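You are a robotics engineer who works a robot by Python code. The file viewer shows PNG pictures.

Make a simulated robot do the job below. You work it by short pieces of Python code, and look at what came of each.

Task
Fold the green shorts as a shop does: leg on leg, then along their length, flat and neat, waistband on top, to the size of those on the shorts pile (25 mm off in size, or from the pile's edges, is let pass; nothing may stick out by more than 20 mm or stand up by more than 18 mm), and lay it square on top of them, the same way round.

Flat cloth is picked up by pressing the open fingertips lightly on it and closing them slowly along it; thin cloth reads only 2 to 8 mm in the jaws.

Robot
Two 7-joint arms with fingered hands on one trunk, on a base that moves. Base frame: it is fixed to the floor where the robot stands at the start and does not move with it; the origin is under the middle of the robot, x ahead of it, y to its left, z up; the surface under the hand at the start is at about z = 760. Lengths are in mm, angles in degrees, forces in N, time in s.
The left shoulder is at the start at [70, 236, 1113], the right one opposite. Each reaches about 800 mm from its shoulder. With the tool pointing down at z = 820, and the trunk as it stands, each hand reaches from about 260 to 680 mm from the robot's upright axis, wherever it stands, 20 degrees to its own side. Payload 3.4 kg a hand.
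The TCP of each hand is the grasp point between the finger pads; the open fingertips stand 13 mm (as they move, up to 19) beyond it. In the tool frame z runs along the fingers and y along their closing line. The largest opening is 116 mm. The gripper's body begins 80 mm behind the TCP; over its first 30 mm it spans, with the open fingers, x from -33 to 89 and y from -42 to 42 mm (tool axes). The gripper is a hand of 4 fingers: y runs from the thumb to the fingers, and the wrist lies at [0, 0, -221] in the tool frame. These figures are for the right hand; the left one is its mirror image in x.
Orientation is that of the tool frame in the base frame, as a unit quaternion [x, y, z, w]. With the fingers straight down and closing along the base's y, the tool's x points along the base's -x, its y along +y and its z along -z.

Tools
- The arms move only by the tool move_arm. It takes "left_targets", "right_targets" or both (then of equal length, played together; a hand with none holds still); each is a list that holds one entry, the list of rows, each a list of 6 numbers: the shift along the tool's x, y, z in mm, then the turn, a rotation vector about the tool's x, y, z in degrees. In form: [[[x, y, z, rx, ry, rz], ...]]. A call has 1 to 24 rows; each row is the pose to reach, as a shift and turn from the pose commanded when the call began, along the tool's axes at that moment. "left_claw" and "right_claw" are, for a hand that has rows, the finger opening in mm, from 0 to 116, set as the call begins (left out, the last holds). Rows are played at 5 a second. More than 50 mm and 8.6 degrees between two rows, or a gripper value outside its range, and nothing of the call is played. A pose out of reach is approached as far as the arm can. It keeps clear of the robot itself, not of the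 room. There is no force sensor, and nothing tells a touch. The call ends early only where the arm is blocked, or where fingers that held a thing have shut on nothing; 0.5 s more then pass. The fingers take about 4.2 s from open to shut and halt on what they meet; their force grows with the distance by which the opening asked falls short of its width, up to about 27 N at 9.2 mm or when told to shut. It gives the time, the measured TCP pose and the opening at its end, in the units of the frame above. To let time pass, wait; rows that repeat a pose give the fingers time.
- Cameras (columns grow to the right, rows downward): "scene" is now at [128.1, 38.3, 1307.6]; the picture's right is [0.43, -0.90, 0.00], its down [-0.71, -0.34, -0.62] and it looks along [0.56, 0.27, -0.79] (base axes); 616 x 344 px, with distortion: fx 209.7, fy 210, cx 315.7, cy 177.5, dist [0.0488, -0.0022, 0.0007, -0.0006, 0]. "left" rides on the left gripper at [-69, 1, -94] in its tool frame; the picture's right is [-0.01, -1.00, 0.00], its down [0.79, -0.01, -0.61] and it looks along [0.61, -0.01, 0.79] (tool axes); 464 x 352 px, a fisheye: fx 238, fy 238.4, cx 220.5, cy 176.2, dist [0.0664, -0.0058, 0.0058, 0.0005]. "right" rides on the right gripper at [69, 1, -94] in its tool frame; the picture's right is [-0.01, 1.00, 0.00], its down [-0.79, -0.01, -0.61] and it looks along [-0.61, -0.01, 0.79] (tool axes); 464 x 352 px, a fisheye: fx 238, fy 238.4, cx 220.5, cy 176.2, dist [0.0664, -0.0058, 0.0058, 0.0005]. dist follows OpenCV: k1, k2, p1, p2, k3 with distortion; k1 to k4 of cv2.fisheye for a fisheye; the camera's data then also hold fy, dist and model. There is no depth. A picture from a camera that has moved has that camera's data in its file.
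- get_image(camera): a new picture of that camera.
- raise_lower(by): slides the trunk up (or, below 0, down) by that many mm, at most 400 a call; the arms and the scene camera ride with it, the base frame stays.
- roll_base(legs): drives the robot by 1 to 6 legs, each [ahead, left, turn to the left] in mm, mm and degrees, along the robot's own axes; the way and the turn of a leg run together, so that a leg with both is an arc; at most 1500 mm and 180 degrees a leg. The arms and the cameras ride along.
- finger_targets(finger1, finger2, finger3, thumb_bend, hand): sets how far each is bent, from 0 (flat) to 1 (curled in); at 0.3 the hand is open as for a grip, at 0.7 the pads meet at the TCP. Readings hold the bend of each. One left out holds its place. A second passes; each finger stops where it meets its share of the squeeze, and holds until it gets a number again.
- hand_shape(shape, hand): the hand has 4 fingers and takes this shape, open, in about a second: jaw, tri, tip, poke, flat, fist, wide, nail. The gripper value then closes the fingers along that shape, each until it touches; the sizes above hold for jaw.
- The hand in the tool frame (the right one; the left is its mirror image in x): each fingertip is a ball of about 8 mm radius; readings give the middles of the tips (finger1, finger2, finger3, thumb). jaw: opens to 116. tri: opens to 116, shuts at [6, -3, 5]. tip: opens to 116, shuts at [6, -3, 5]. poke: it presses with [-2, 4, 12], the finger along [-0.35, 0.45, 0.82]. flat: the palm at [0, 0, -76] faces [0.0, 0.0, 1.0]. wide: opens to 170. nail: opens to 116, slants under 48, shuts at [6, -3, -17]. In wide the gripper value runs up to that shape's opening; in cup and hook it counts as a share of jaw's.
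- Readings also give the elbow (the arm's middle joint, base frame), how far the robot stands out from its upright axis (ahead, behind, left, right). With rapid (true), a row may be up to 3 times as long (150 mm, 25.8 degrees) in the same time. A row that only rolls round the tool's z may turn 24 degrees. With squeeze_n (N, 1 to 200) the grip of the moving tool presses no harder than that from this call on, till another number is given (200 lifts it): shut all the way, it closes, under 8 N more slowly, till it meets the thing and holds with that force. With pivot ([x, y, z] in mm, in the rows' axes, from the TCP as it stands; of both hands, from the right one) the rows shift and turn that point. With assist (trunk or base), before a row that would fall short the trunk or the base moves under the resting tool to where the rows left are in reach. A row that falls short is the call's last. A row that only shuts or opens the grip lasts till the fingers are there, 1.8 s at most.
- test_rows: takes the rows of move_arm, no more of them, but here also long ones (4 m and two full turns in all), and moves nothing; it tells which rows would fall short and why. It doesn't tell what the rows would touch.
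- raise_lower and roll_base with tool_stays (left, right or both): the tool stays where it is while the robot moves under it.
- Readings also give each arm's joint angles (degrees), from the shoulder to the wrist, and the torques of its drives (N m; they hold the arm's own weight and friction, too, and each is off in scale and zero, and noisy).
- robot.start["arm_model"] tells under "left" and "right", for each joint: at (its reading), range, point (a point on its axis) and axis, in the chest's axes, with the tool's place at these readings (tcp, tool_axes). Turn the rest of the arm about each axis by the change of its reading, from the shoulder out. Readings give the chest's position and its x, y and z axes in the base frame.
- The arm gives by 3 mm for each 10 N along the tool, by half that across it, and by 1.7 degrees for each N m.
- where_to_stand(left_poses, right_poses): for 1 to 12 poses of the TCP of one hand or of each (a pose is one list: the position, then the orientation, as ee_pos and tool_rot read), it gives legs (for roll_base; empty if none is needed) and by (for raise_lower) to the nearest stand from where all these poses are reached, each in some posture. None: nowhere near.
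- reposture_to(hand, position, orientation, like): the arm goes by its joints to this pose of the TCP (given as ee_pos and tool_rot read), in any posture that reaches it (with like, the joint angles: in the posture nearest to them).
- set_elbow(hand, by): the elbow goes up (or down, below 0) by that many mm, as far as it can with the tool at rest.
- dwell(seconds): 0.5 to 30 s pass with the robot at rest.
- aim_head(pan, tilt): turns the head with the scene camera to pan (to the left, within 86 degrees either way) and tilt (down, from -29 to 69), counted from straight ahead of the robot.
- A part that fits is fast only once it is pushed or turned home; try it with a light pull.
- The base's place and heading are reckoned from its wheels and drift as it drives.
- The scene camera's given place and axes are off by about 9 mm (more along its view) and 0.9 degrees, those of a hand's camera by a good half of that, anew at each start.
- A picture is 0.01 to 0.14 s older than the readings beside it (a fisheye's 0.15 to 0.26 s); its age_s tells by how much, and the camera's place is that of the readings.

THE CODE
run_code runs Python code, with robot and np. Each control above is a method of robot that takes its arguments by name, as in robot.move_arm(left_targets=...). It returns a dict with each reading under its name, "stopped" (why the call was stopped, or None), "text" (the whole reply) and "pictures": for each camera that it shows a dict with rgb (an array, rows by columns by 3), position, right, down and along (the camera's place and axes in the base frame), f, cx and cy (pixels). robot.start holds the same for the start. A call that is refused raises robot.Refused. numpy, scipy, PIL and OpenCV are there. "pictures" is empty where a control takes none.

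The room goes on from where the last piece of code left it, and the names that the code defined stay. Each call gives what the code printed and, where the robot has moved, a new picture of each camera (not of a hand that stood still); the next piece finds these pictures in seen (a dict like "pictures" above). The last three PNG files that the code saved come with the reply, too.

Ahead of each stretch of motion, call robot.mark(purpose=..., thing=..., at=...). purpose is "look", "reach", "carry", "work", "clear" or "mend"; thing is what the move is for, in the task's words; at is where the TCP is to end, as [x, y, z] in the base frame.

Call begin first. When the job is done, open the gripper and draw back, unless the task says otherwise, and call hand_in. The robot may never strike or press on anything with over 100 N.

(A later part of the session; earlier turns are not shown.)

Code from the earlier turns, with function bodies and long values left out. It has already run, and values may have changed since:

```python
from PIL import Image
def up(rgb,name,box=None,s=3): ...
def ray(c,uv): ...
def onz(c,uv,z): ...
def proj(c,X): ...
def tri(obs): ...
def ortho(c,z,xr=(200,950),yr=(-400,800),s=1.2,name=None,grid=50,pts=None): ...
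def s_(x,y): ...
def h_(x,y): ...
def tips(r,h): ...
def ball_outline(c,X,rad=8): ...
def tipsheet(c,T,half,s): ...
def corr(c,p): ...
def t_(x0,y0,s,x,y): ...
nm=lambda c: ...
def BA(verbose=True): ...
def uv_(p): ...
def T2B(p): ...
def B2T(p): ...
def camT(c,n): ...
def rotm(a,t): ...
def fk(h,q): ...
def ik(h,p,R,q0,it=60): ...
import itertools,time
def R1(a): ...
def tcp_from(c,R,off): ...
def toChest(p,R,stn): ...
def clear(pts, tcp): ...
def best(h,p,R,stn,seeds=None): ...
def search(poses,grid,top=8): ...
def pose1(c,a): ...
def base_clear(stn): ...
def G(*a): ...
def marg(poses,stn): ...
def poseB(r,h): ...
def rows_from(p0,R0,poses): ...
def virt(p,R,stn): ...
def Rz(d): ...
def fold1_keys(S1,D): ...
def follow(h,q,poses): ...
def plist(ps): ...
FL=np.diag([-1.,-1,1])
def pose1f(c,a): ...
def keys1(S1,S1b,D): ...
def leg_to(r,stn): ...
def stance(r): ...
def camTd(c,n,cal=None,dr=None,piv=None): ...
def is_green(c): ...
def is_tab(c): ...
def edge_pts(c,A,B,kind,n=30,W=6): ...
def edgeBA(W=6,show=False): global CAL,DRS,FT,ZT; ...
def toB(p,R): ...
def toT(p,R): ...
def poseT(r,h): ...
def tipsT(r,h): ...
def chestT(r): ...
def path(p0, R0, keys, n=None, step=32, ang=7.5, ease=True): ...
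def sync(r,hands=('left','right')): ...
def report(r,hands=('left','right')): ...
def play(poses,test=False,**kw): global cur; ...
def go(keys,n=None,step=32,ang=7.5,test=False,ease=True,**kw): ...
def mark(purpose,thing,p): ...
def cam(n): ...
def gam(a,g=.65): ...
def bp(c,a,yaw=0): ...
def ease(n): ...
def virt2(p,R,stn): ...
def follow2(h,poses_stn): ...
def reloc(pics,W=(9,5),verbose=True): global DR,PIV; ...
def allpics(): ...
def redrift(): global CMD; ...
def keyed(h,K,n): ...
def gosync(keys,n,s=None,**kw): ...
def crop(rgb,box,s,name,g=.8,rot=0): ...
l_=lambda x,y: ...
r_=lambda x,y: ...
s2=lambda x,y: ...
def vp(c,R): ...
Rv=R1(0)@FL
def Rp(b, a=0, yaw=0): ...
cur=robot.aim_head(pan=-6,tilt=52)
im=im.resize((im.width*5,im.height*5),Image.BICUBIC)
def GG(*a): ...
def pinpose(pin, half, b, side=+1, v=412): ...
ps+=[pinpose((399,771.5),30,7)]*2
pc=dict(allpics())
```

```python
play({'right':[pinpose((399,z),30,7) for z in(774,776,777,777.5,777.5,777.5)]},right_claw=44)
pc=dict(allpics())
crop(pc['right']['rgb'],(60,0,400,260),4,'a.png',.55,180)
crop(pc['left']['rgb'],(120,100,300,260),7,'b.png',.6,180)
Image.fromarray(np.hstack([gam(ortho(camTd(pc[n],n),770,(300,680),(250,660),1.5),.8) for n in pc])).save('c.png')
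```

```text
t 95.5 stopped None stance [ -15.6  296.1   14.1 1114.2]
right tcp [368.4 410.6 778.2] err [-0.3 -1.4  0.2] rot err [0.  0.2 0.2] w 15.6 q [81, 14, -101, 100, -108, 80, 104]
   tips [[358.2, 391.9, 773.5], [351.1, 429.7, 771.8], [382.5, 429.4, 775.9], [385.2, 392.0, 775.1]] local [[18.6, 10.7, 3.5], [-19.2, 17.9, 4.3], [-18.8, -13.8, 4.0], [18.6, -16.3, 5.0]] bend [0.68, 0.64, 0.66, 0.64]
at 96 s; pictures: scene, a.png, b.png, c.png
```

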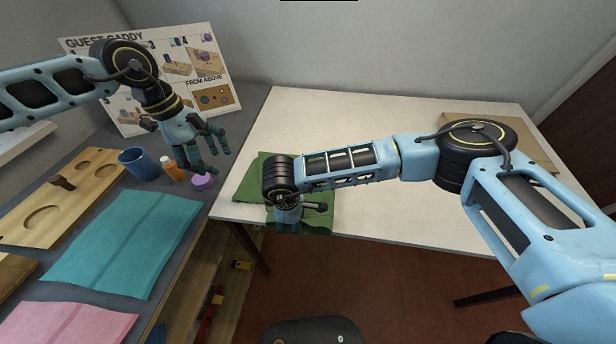

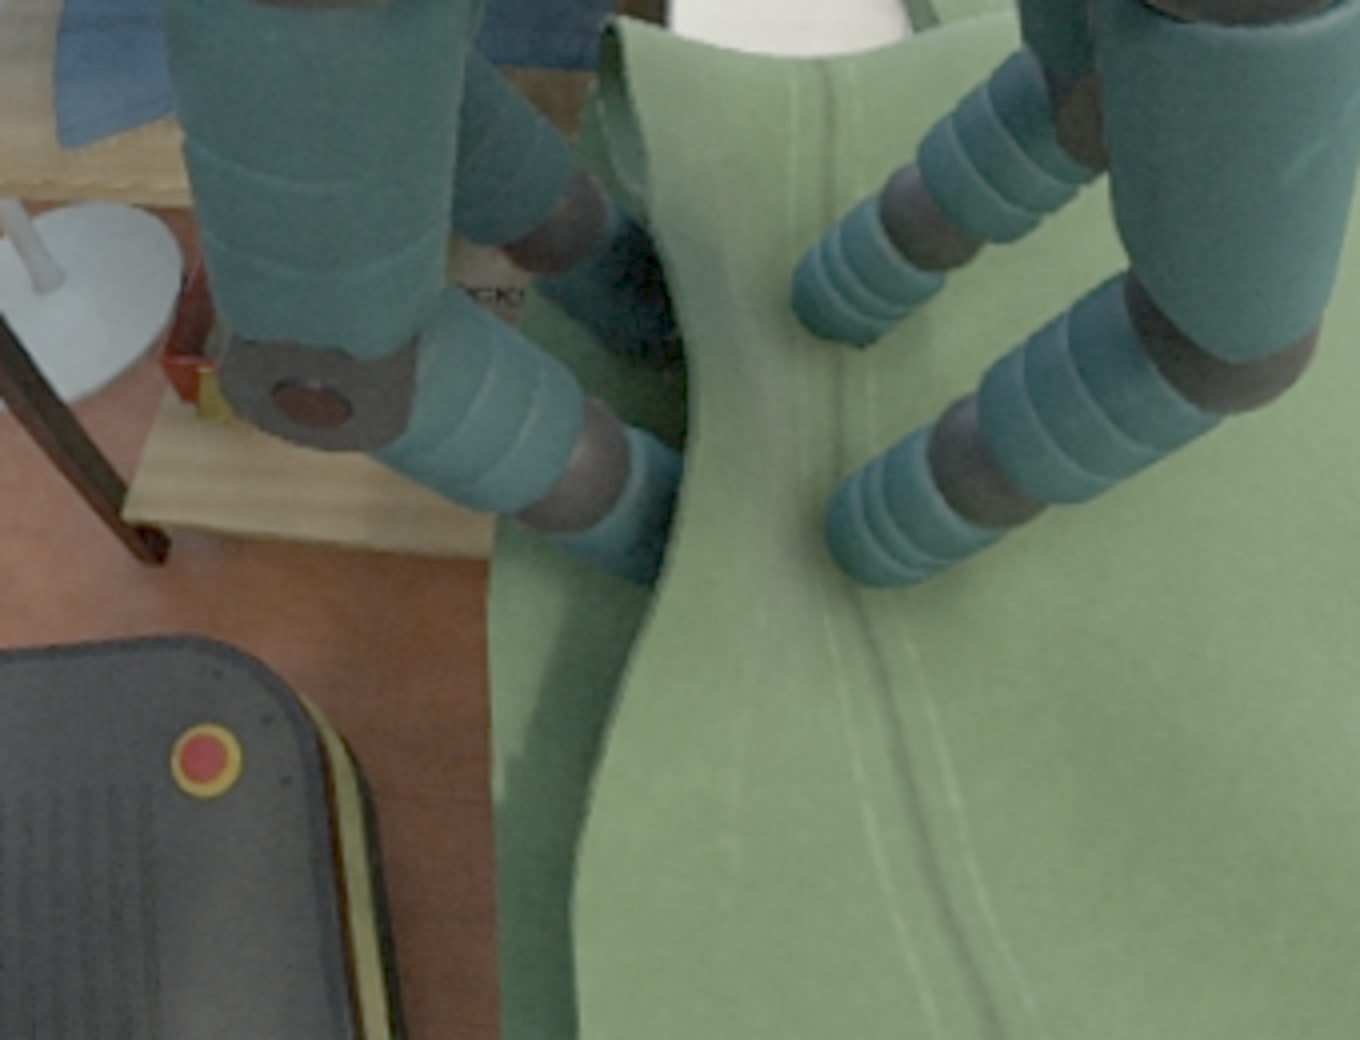

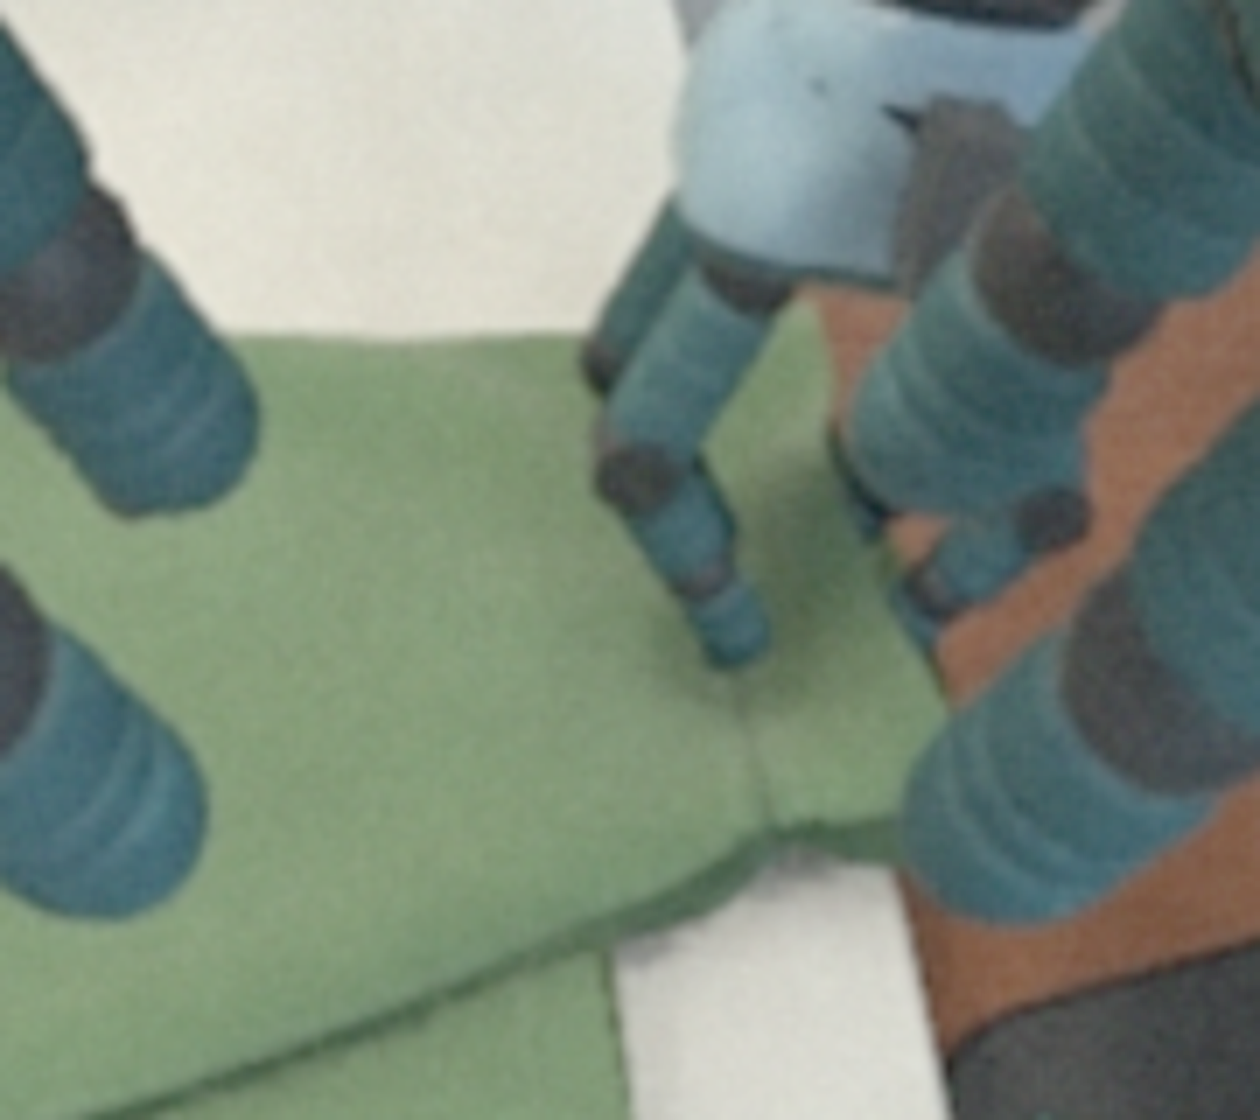

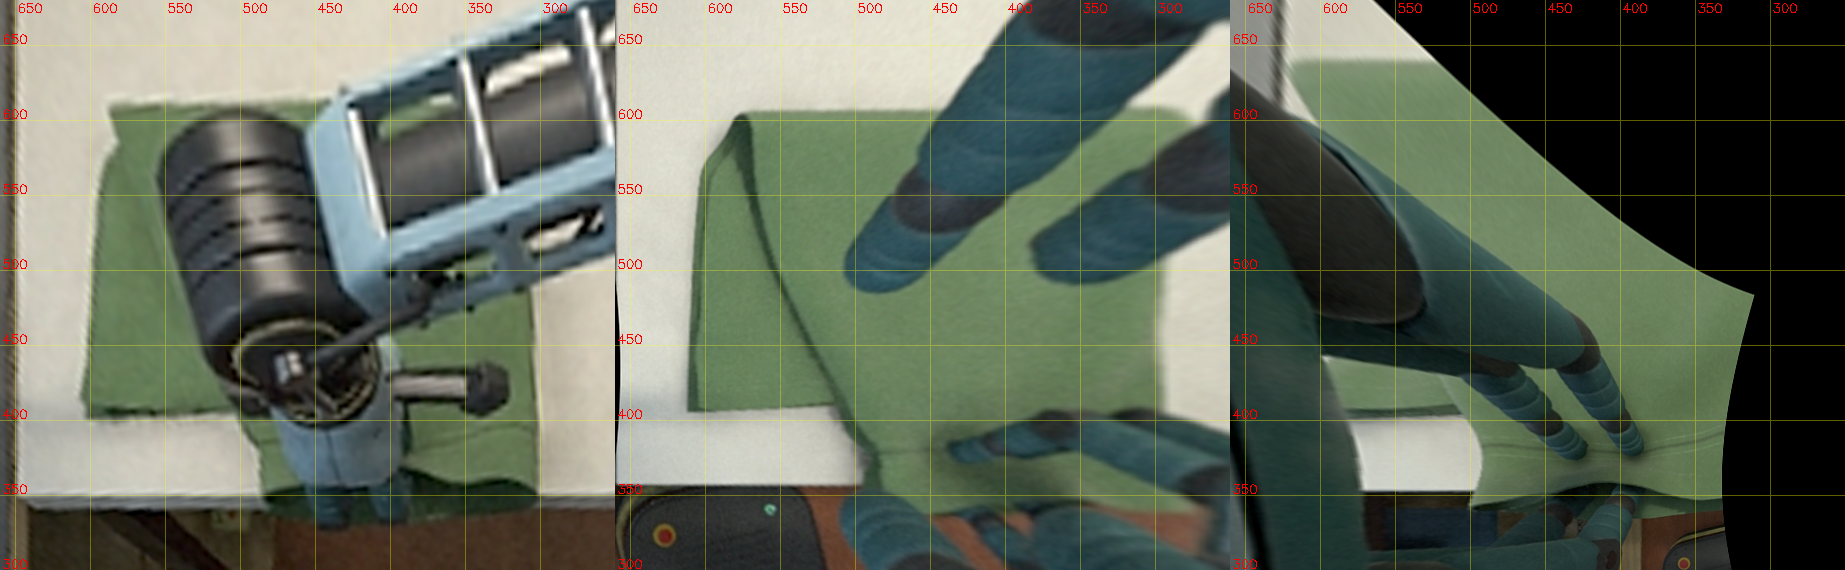

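```python
ps=[pinpose(p,15,7) for p in[(381,777),(375,776.5),(368,776),(361,775.5),(354,775),(348,773.5),(343,771),(339,769),(336,768)]]
play({'right':ps},right_claw=16)
pc=dict(allpics())
crop(pc['right']['rgb'],(60,0,400,260),4,'a.png',.55,180)
crop(pc['left']['rgb'],(120,100,300,260),7,'b.png',.6,180)
Image.fromarray(np.hstack([gam(ortho(camTd(pc[n],n),770,(300,680),(250,660),1.5),.8) for n in pc])).save('c.png')
```

```text
t 97.9 stopped None stance [ -15.7  296.1   14.1 1114.2]
right tcp [320.6 410.6 770.6] err [-0.  -1.4  0.3] rot err [0.  0.1 0. ] w 16.0 q [79, 12, -103, 107, -111, 82, 112]
   tips [[304.8, 391.7, 764.6], [305.5, 430.2, 764.2], [336.2, 430.4, 767.9], [337.4, 392.0, 767.6]] local [[18.9, 16.4, 4.0], [-19.6, 15.7, 4.5], [-19.8, -15.2, 4.6], [18.6, -16.3, 5.0]] bend [0.65, 0.65, 0.65, 0.65]
at 98 s; pictures: scene, right, a.png, b.png, c.png
```

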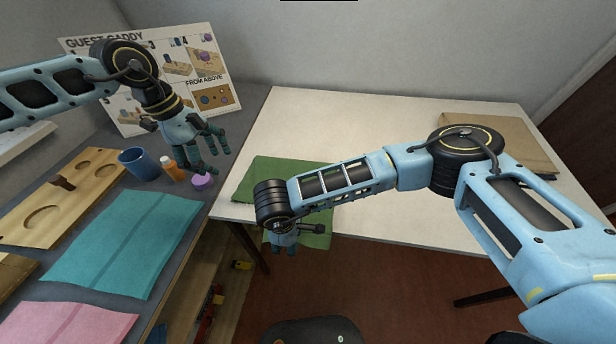

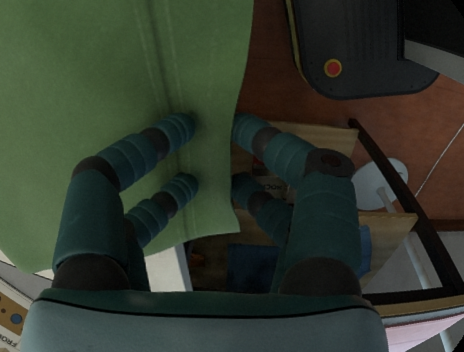

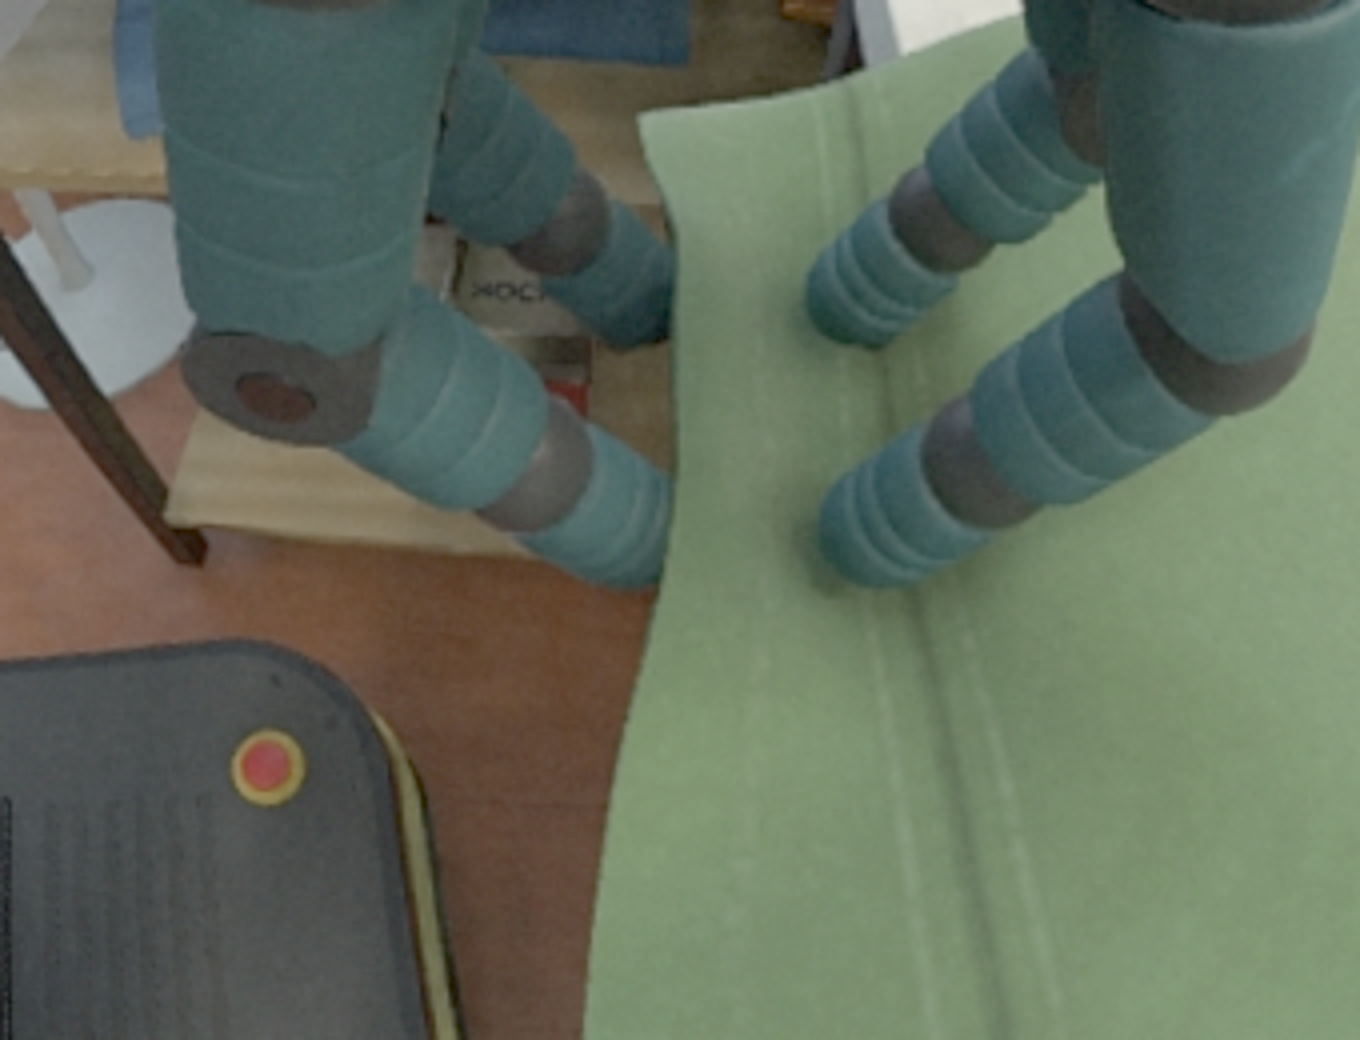

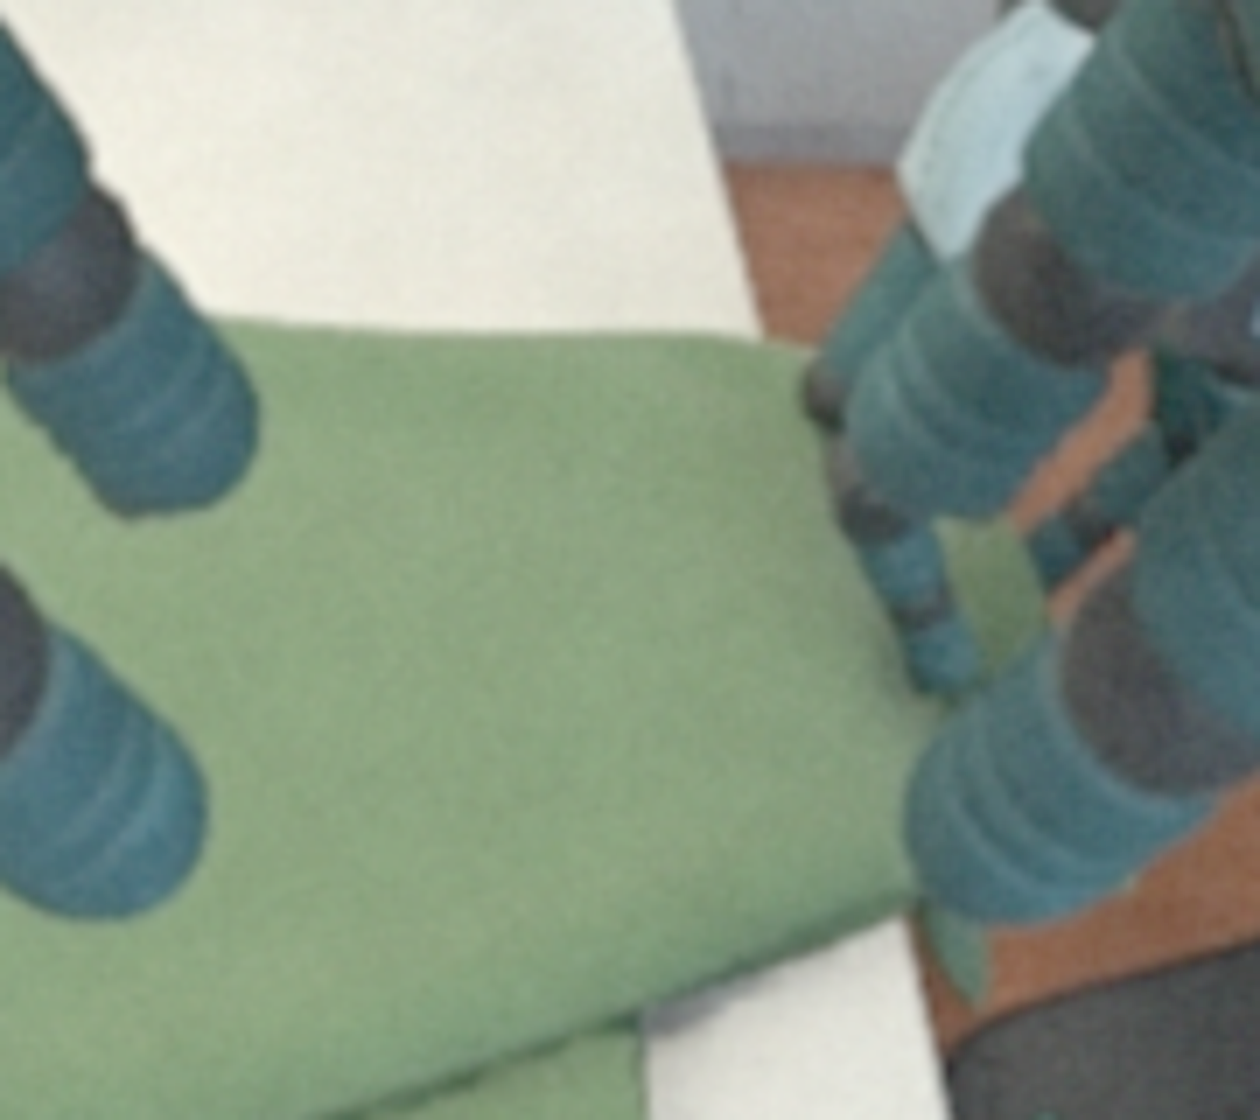

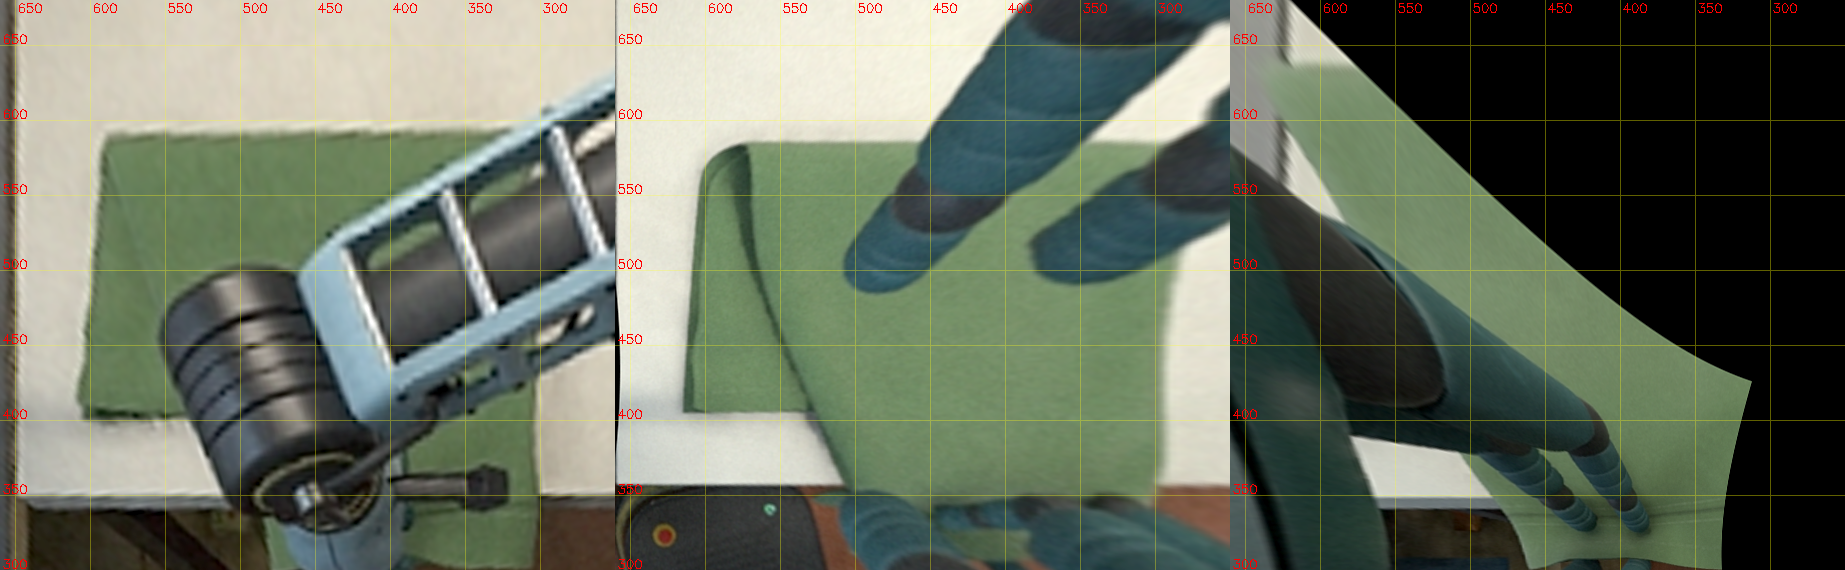

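```python
mark('mend','green shorts, top half dragged too long',pinpose((370,776),15,7)[0])
ps=[pinpose(p,15,7) for p in[(339,769.5),(343,771.5),(348,773.8),(354,775.2),(360,775.5),(366,775.5),(370,775.5)]]
play({'right':ps})
pc=dict(allpics())
crop(pc['right']['rgb'],(60,0,400,260),4,'a.png',.55,180)
crop(pc['left']['rgb'],(100,30,444,300),4,'b.png',.6,180)
Image.fromarray(np.hstack([gam(ortho(camTd(pc[n],n),770,(300,680),(250,660),1.5),.8) for n in pc])).save('c.png')
```

```text
t 100.2 stopped None stance [ -15.7  296.1   14.1 1114.2]
right tcp [353.3 410.5 777.8] err [-1.3 -1.5 -0. ] rot err [0.  0.2 0. ] w 16.7 q [80, 13, -101, 103, -109, 81, 106]
   tips [[337.5, 391.5, 771.9], [338.3, 430.0, 771.5], [369.4, 430.3, 774.3], [370.0, 392.0, 775.8]] local [[18.9, 16.4, 4.0], [-19.6, 15.7, 4.5], [-19.8, -15.5, 5.4], [18.5, -16.3, 3.9]] bend [0.65, 0.65, 0.64, 0.64]
at 100 s; pictures: scene, right, a.png, b.png, c.png
```

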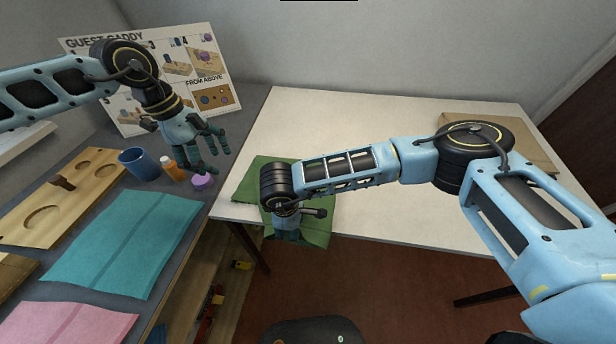

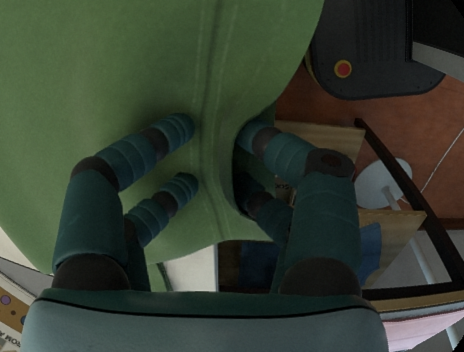

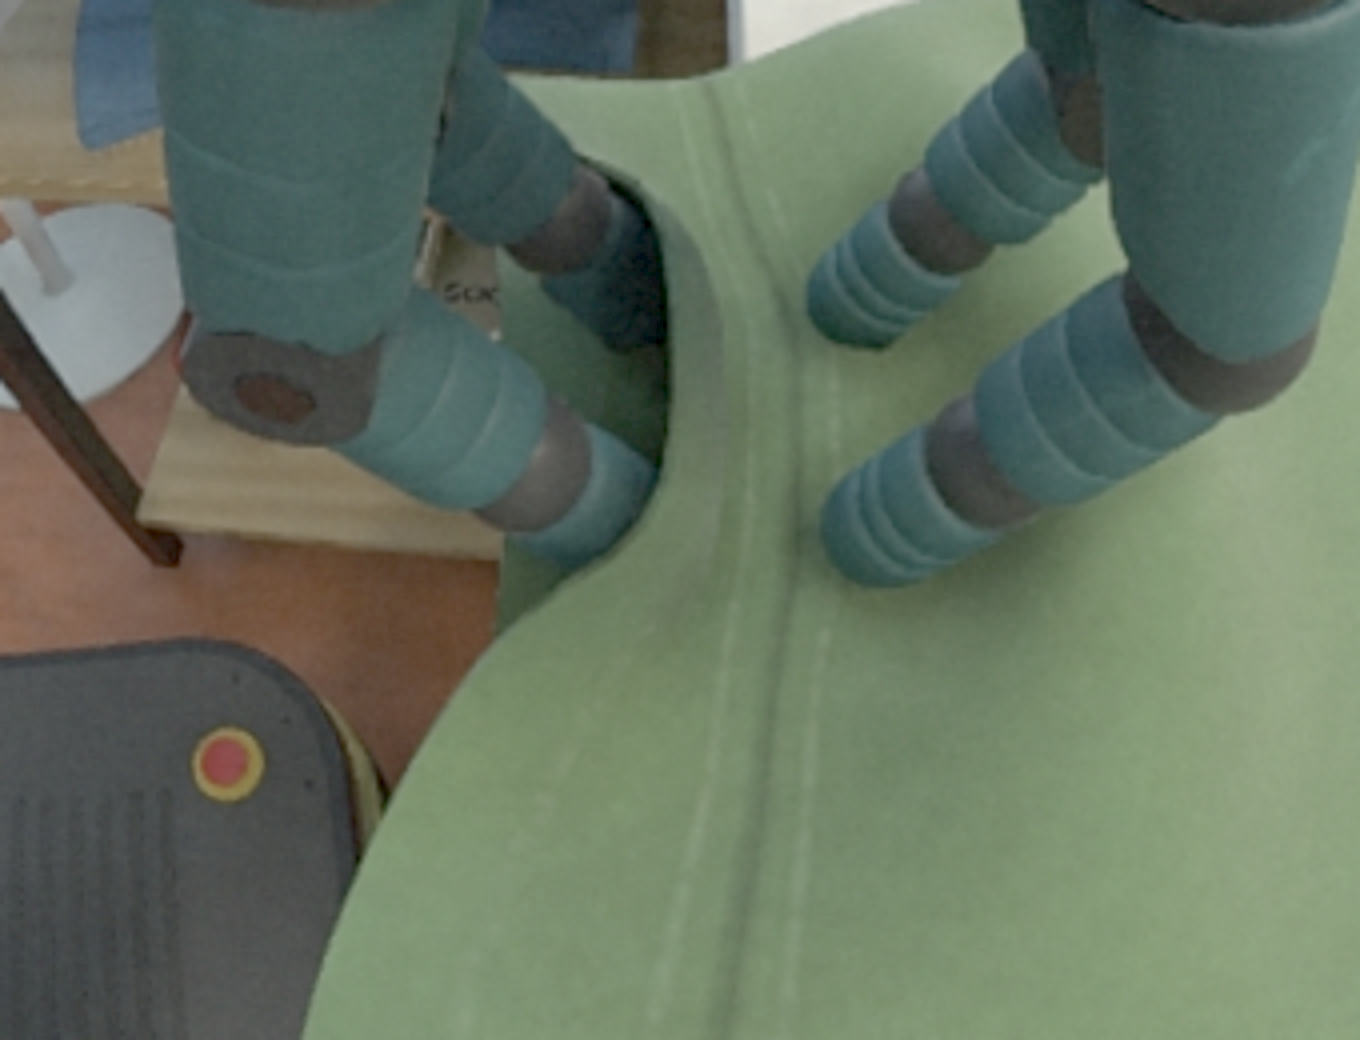

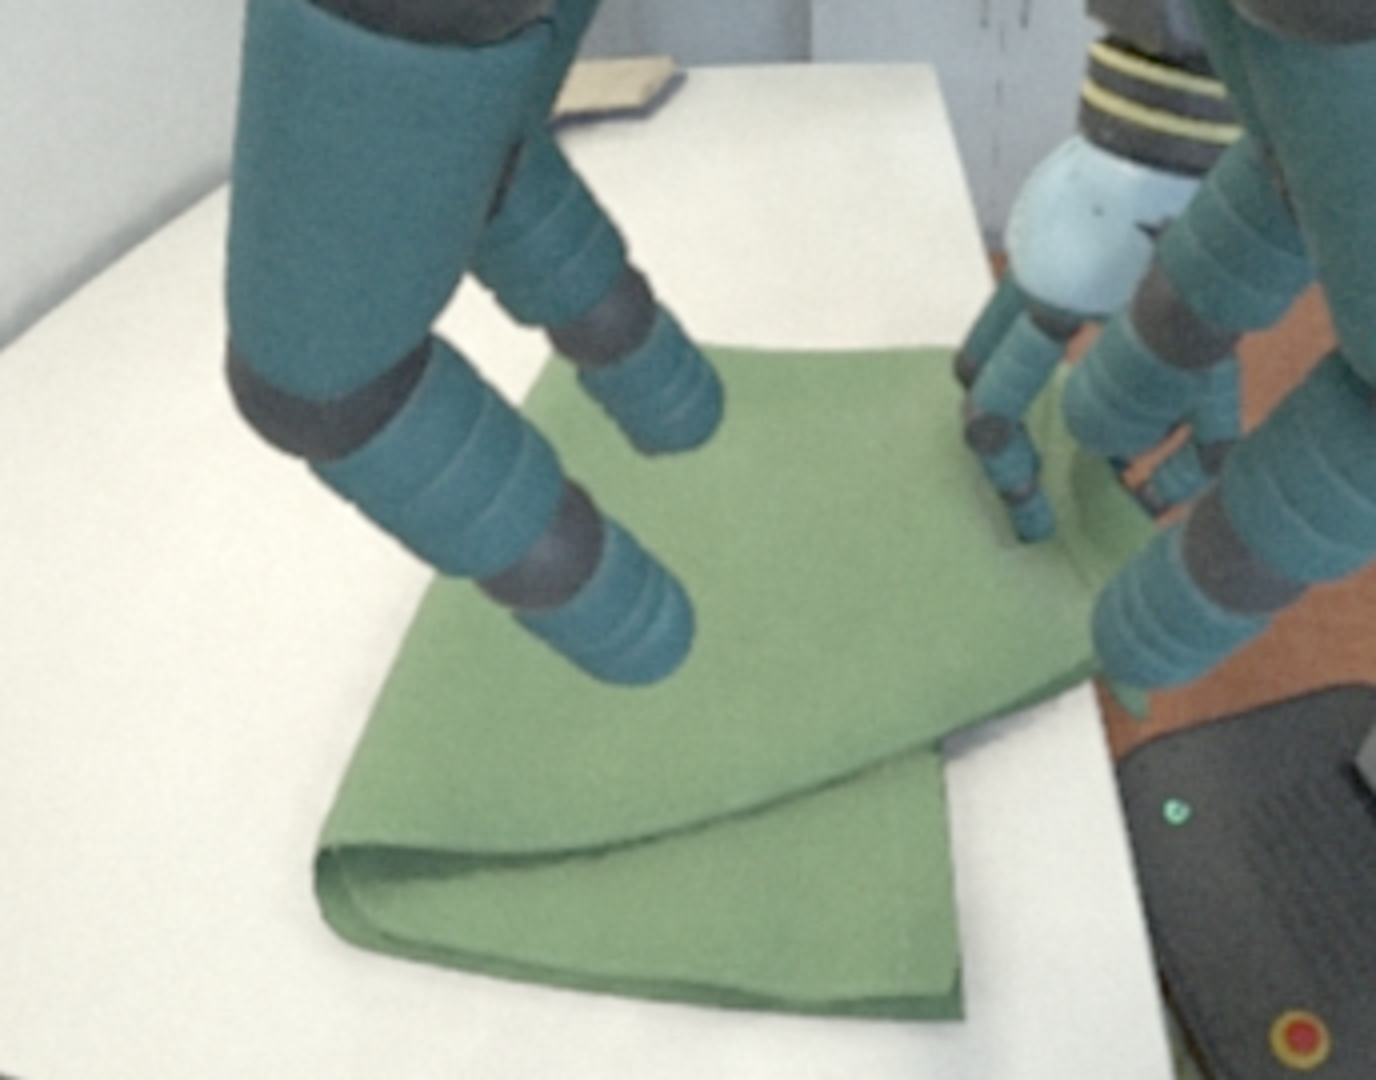

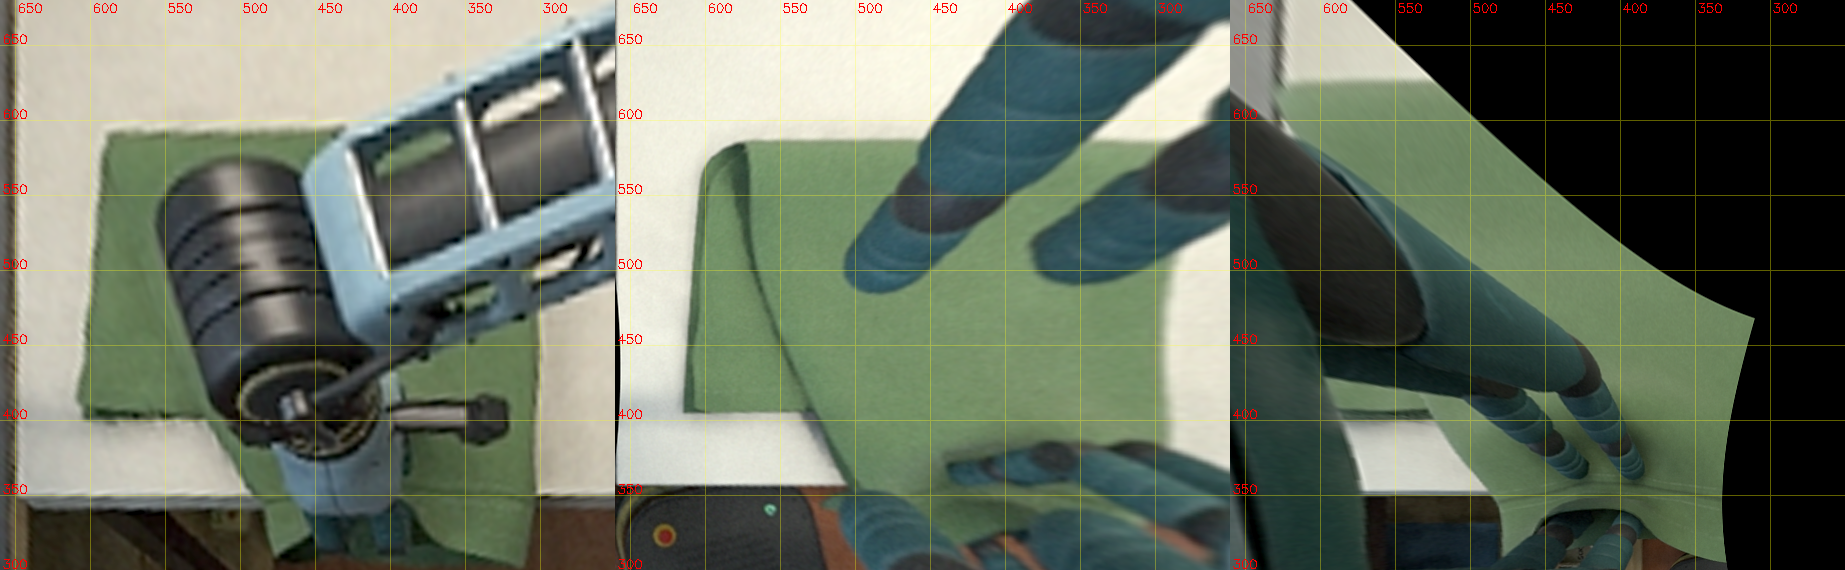

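```python
sync(cur,['left'])
mark('mend','green shorts, hold the top half',vp([490,510,775],Rv)[0])
r=go({'left':[vp([485,520,830],R1(-4)@FL),vp([490,510,775.2],Rv)]},n=8)
if r:
    mark('mend','green shorts, curled waistband edge',pinpose((288,756),15,7)[0])
    ps=[pinpose(p,15,7) for p in[(365,775.5),(356,775),(346,772.5),(335,768),(324,763),(313,759),(302,756),(292,756),(284,764)]]
    ps+=[pinpose(p,15,7) for p in[(282,790),(290,822),(305,850),(320,866)]]
    play({'right':ps})
    pc=dict(allpics())
    im=Image.fromarray(pc['right']['rgb']).crop((60,0,330,230)).rotate(-90,expand=True);im=im.resize((im.width*5,im.height*5),Image.BICUBIC);Image.fromarray(gam(im,.6)).save('a.png')
    crop(pc['left']['rgb'],(0,30,344,300),4,'b.png',.6,180)
    Image.fromarray(np.hstack([gam(ortho(camTd(pc[n],n),770,(270,680),(250,660),1.5),.8) for n in pc])).save('c.png')
```

```text
t 102.4 stopped None stance [ -15.7  296.1   14.1 1114.4]
left tcp [490.2 509.6 781.5] err [ 0.2 -0.4  2.1] rot err [ 0.3 -0.2  0.1] w 47.9 q [88, 17, -108, 70, -86, 72, 38]
   tips [[458.3, 528.9, 776.6], [458.6, 490.3, 777.0], [521.7, 490.5, 776.3], [521.9, 528.6, 776.7]] local [[-19.3, 31.9, 4.9], [19.3, 31.6, 4.3], [19.2, -31.5, 5.2], [-18.9, -31.7, 5.0]] bend [0.53, 0.53, 0.53, 0.54]
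t 106.2 stopped None stance [ -15.7  296.1   14.1 1113.2]
right tcp [304.3 410.2 868.3] err [-0.3 -1.8 -0. ] rot err [0.  0.1 0. ] w 16.3 q [87, 12, -92, 114, -100, 92, 115]
   tips [[288.6, 391.3, 862.3], [289.3, 429.8, 861.9], [321.0, 429.2, 865.6], [320.7, 391.4, 865.4]] local [[18.9, 16.4, 4.0], [-19.6, 15.7, 4.5], [-19.0, -16.2, 4.7], [18.8, -15.9, 4.9]] bend [0.65, 0.65, 0.65, 0.65]
at 106 s; pictures: scene, right, left, a.png, b.png, c.png
```

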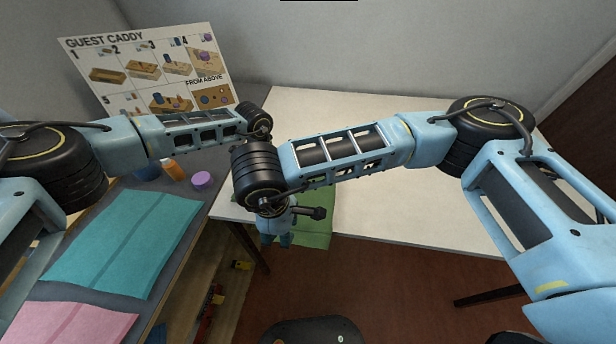

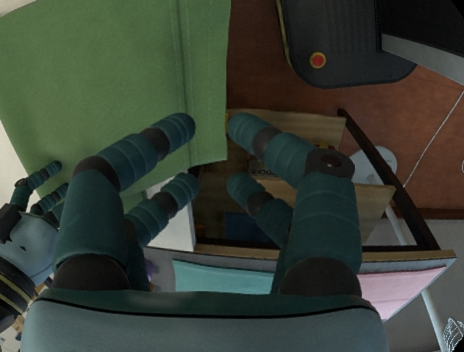

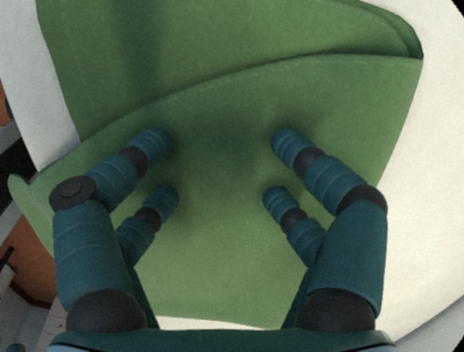

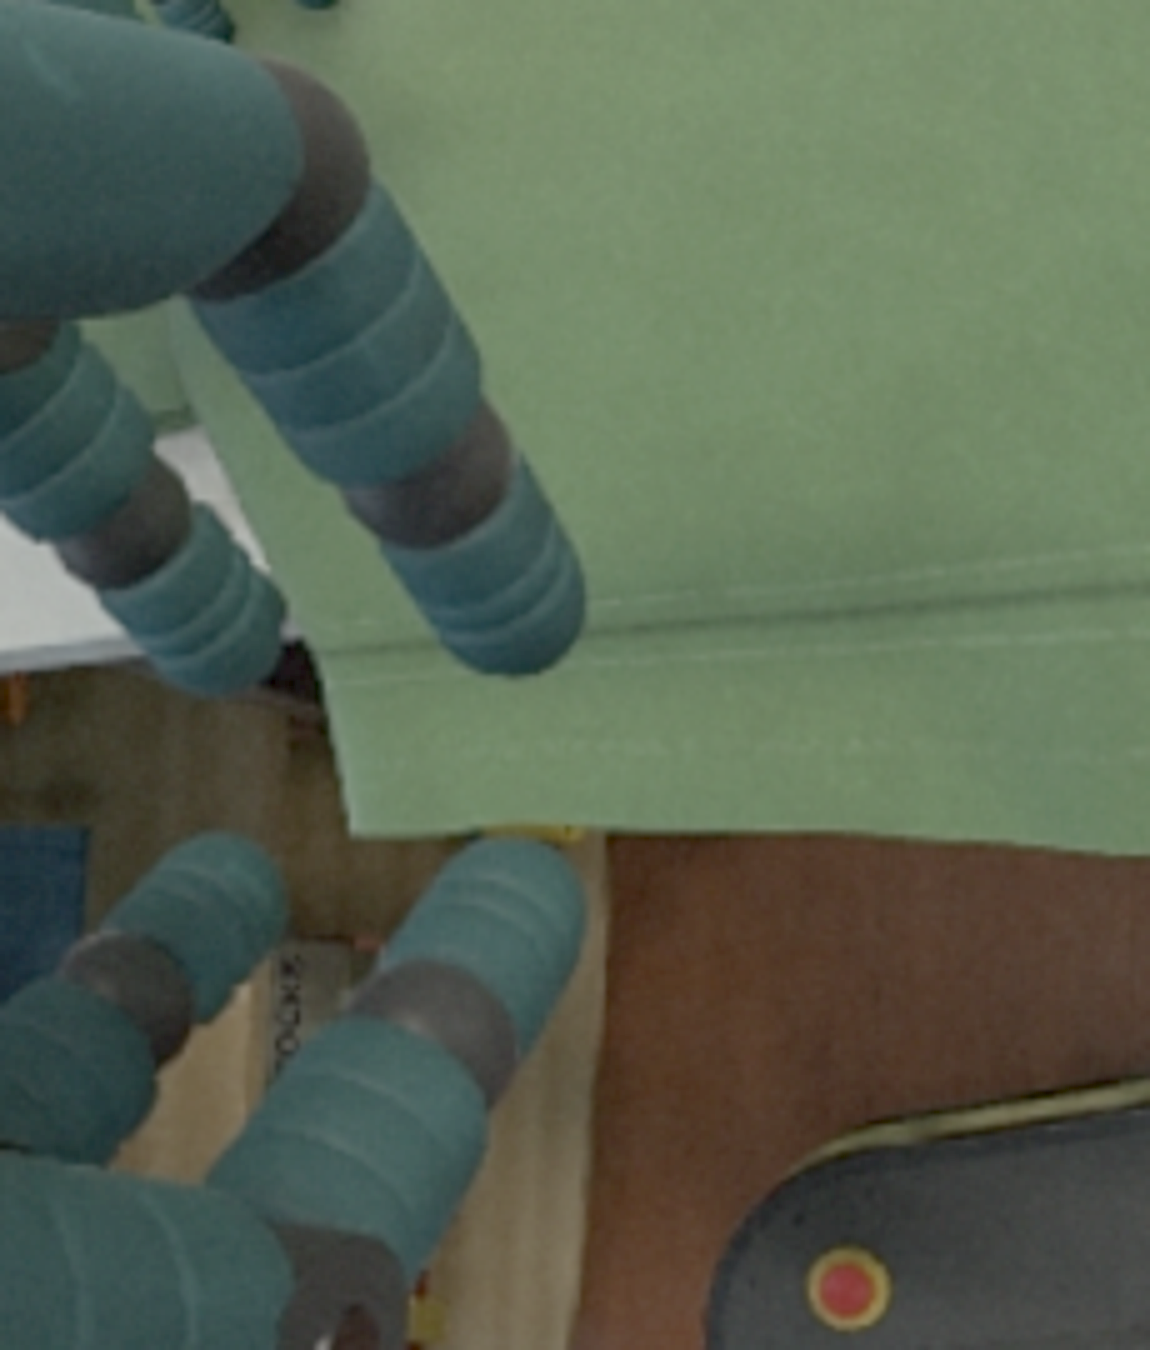

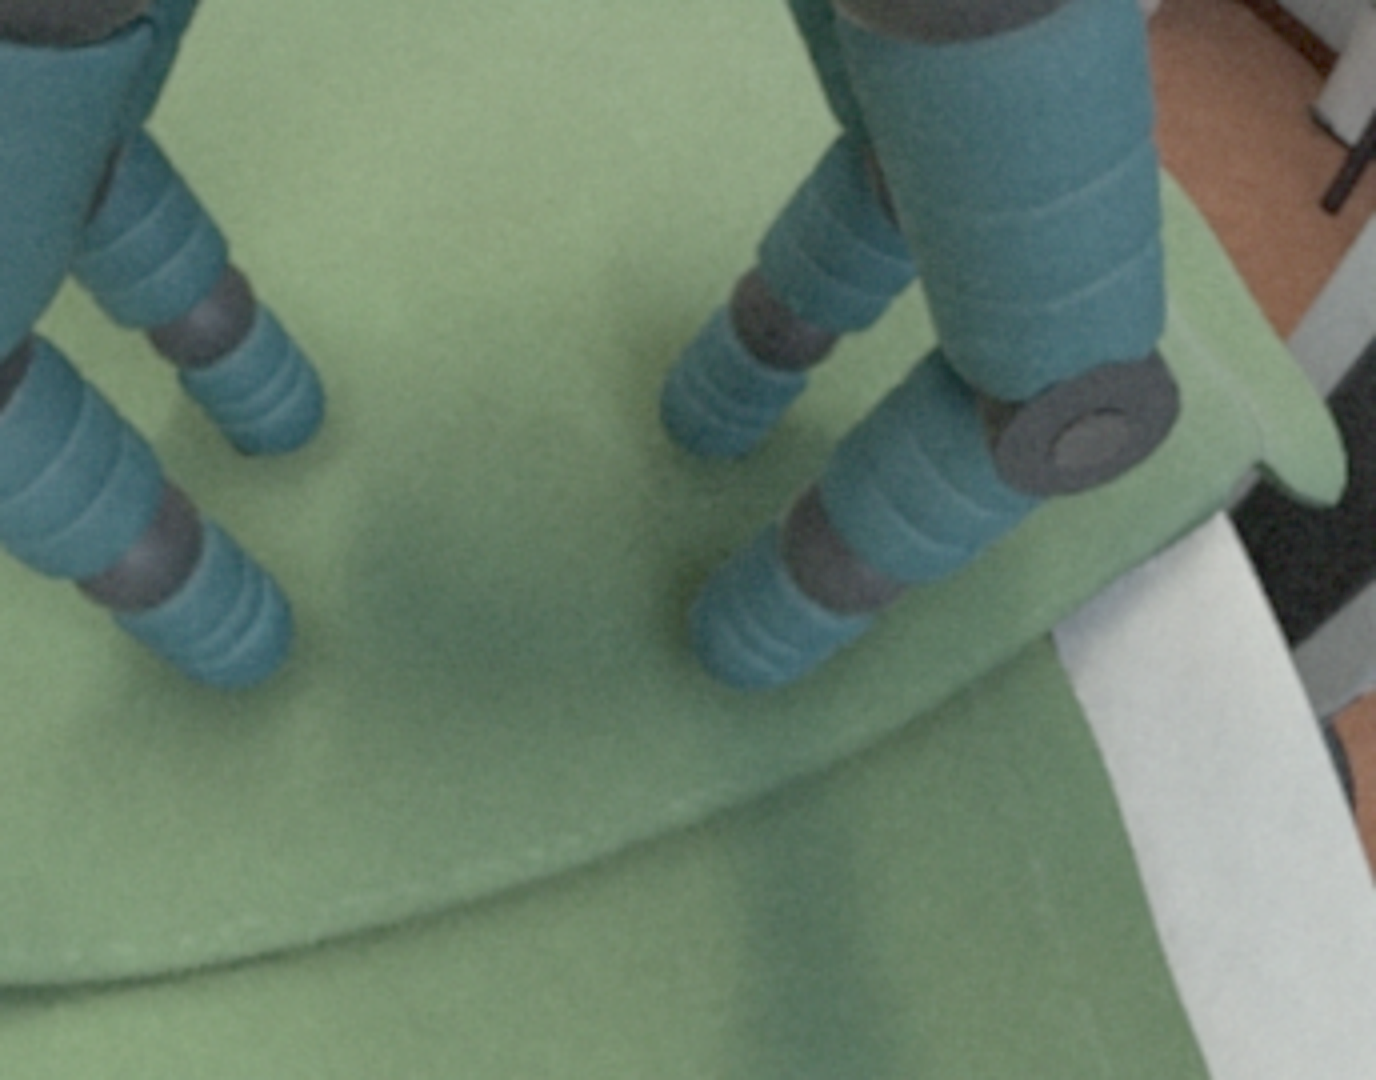

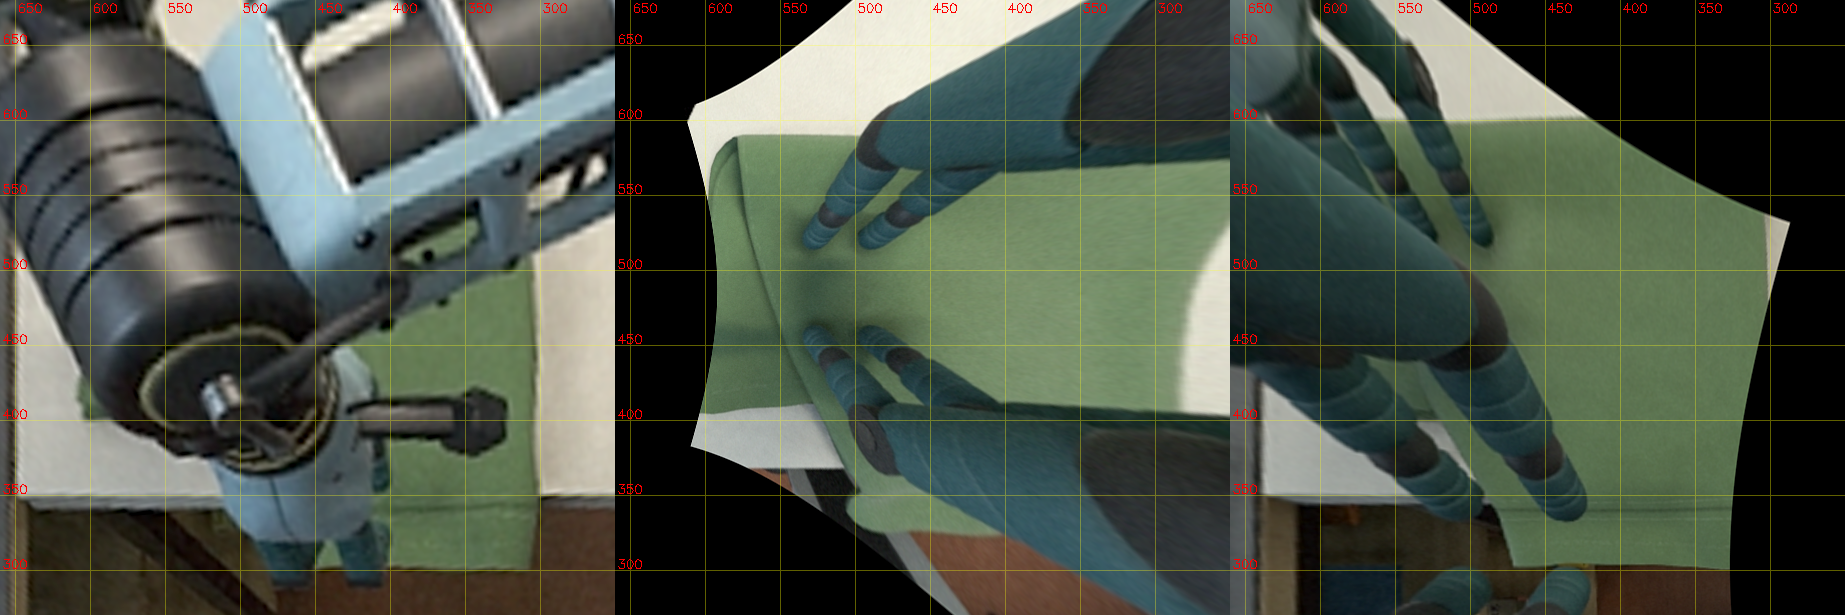

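```python
mark('mend','green shorts, top half too long',vp([513,400,777],Rv)[0])
gosync({'left':[vp([486,516,800],Rv),vp([440,552,815],Rv),vp([398,572,796],Rv),vp([396,573,769.7],Rv)],'right':[vp([350,406,866],Rp(5)),vp([430,402,845],Rp(2)),vp([482,400,805],Rv),vp([485,400,776.6],Rv)]},12)
```

```text
t 109.4 stopped None stance [ -15.7  296.1   14.1 1113.6]
left tcp [396.3 572.6 776.6] err [ 0.3 -0.4  2.7] rot err [ 0.1 -0.5 -0.1] w 48.3 q [92, 41, -113, 100, -93, 68, 46]
   tips [[364.6, 591.7, 772.2], [363.6, 553.9, 771.0], [428.1, 553.3, 771.1], [428.1, 591.5, 771.9]] local [[-19.1, 31.8, 4.2], [18.7, 32.8, 5.3], [19.3, -31.7, 5.7], [-18.9, -31.7, 5.0]] bend [0.54, 0.53, 0.54, 0.53]
right tcp [485.4 398.5 781.9] err [ 0.4 -1.5  1.1] rot err [ 0.   0.  -0.1] w 16.7 q [78, 13, -93, 72, -99, 81, 74]
   tips [[469.0, 379.6, 777.9], [469.7, 418.1, 777.4], [501.6, 417.5, 777.2], [501.1, 378.8, 777.7]] local [[18.9, 16.4, 4.0], [-19.6, 15.7, 4.5], [-19.0, -16.2, 4.7], [19.7, -15.7, 4.2]] bend [0.65, 0.65, 0.65, 0.64]
at 110 s; pictures: scene, right, left
```

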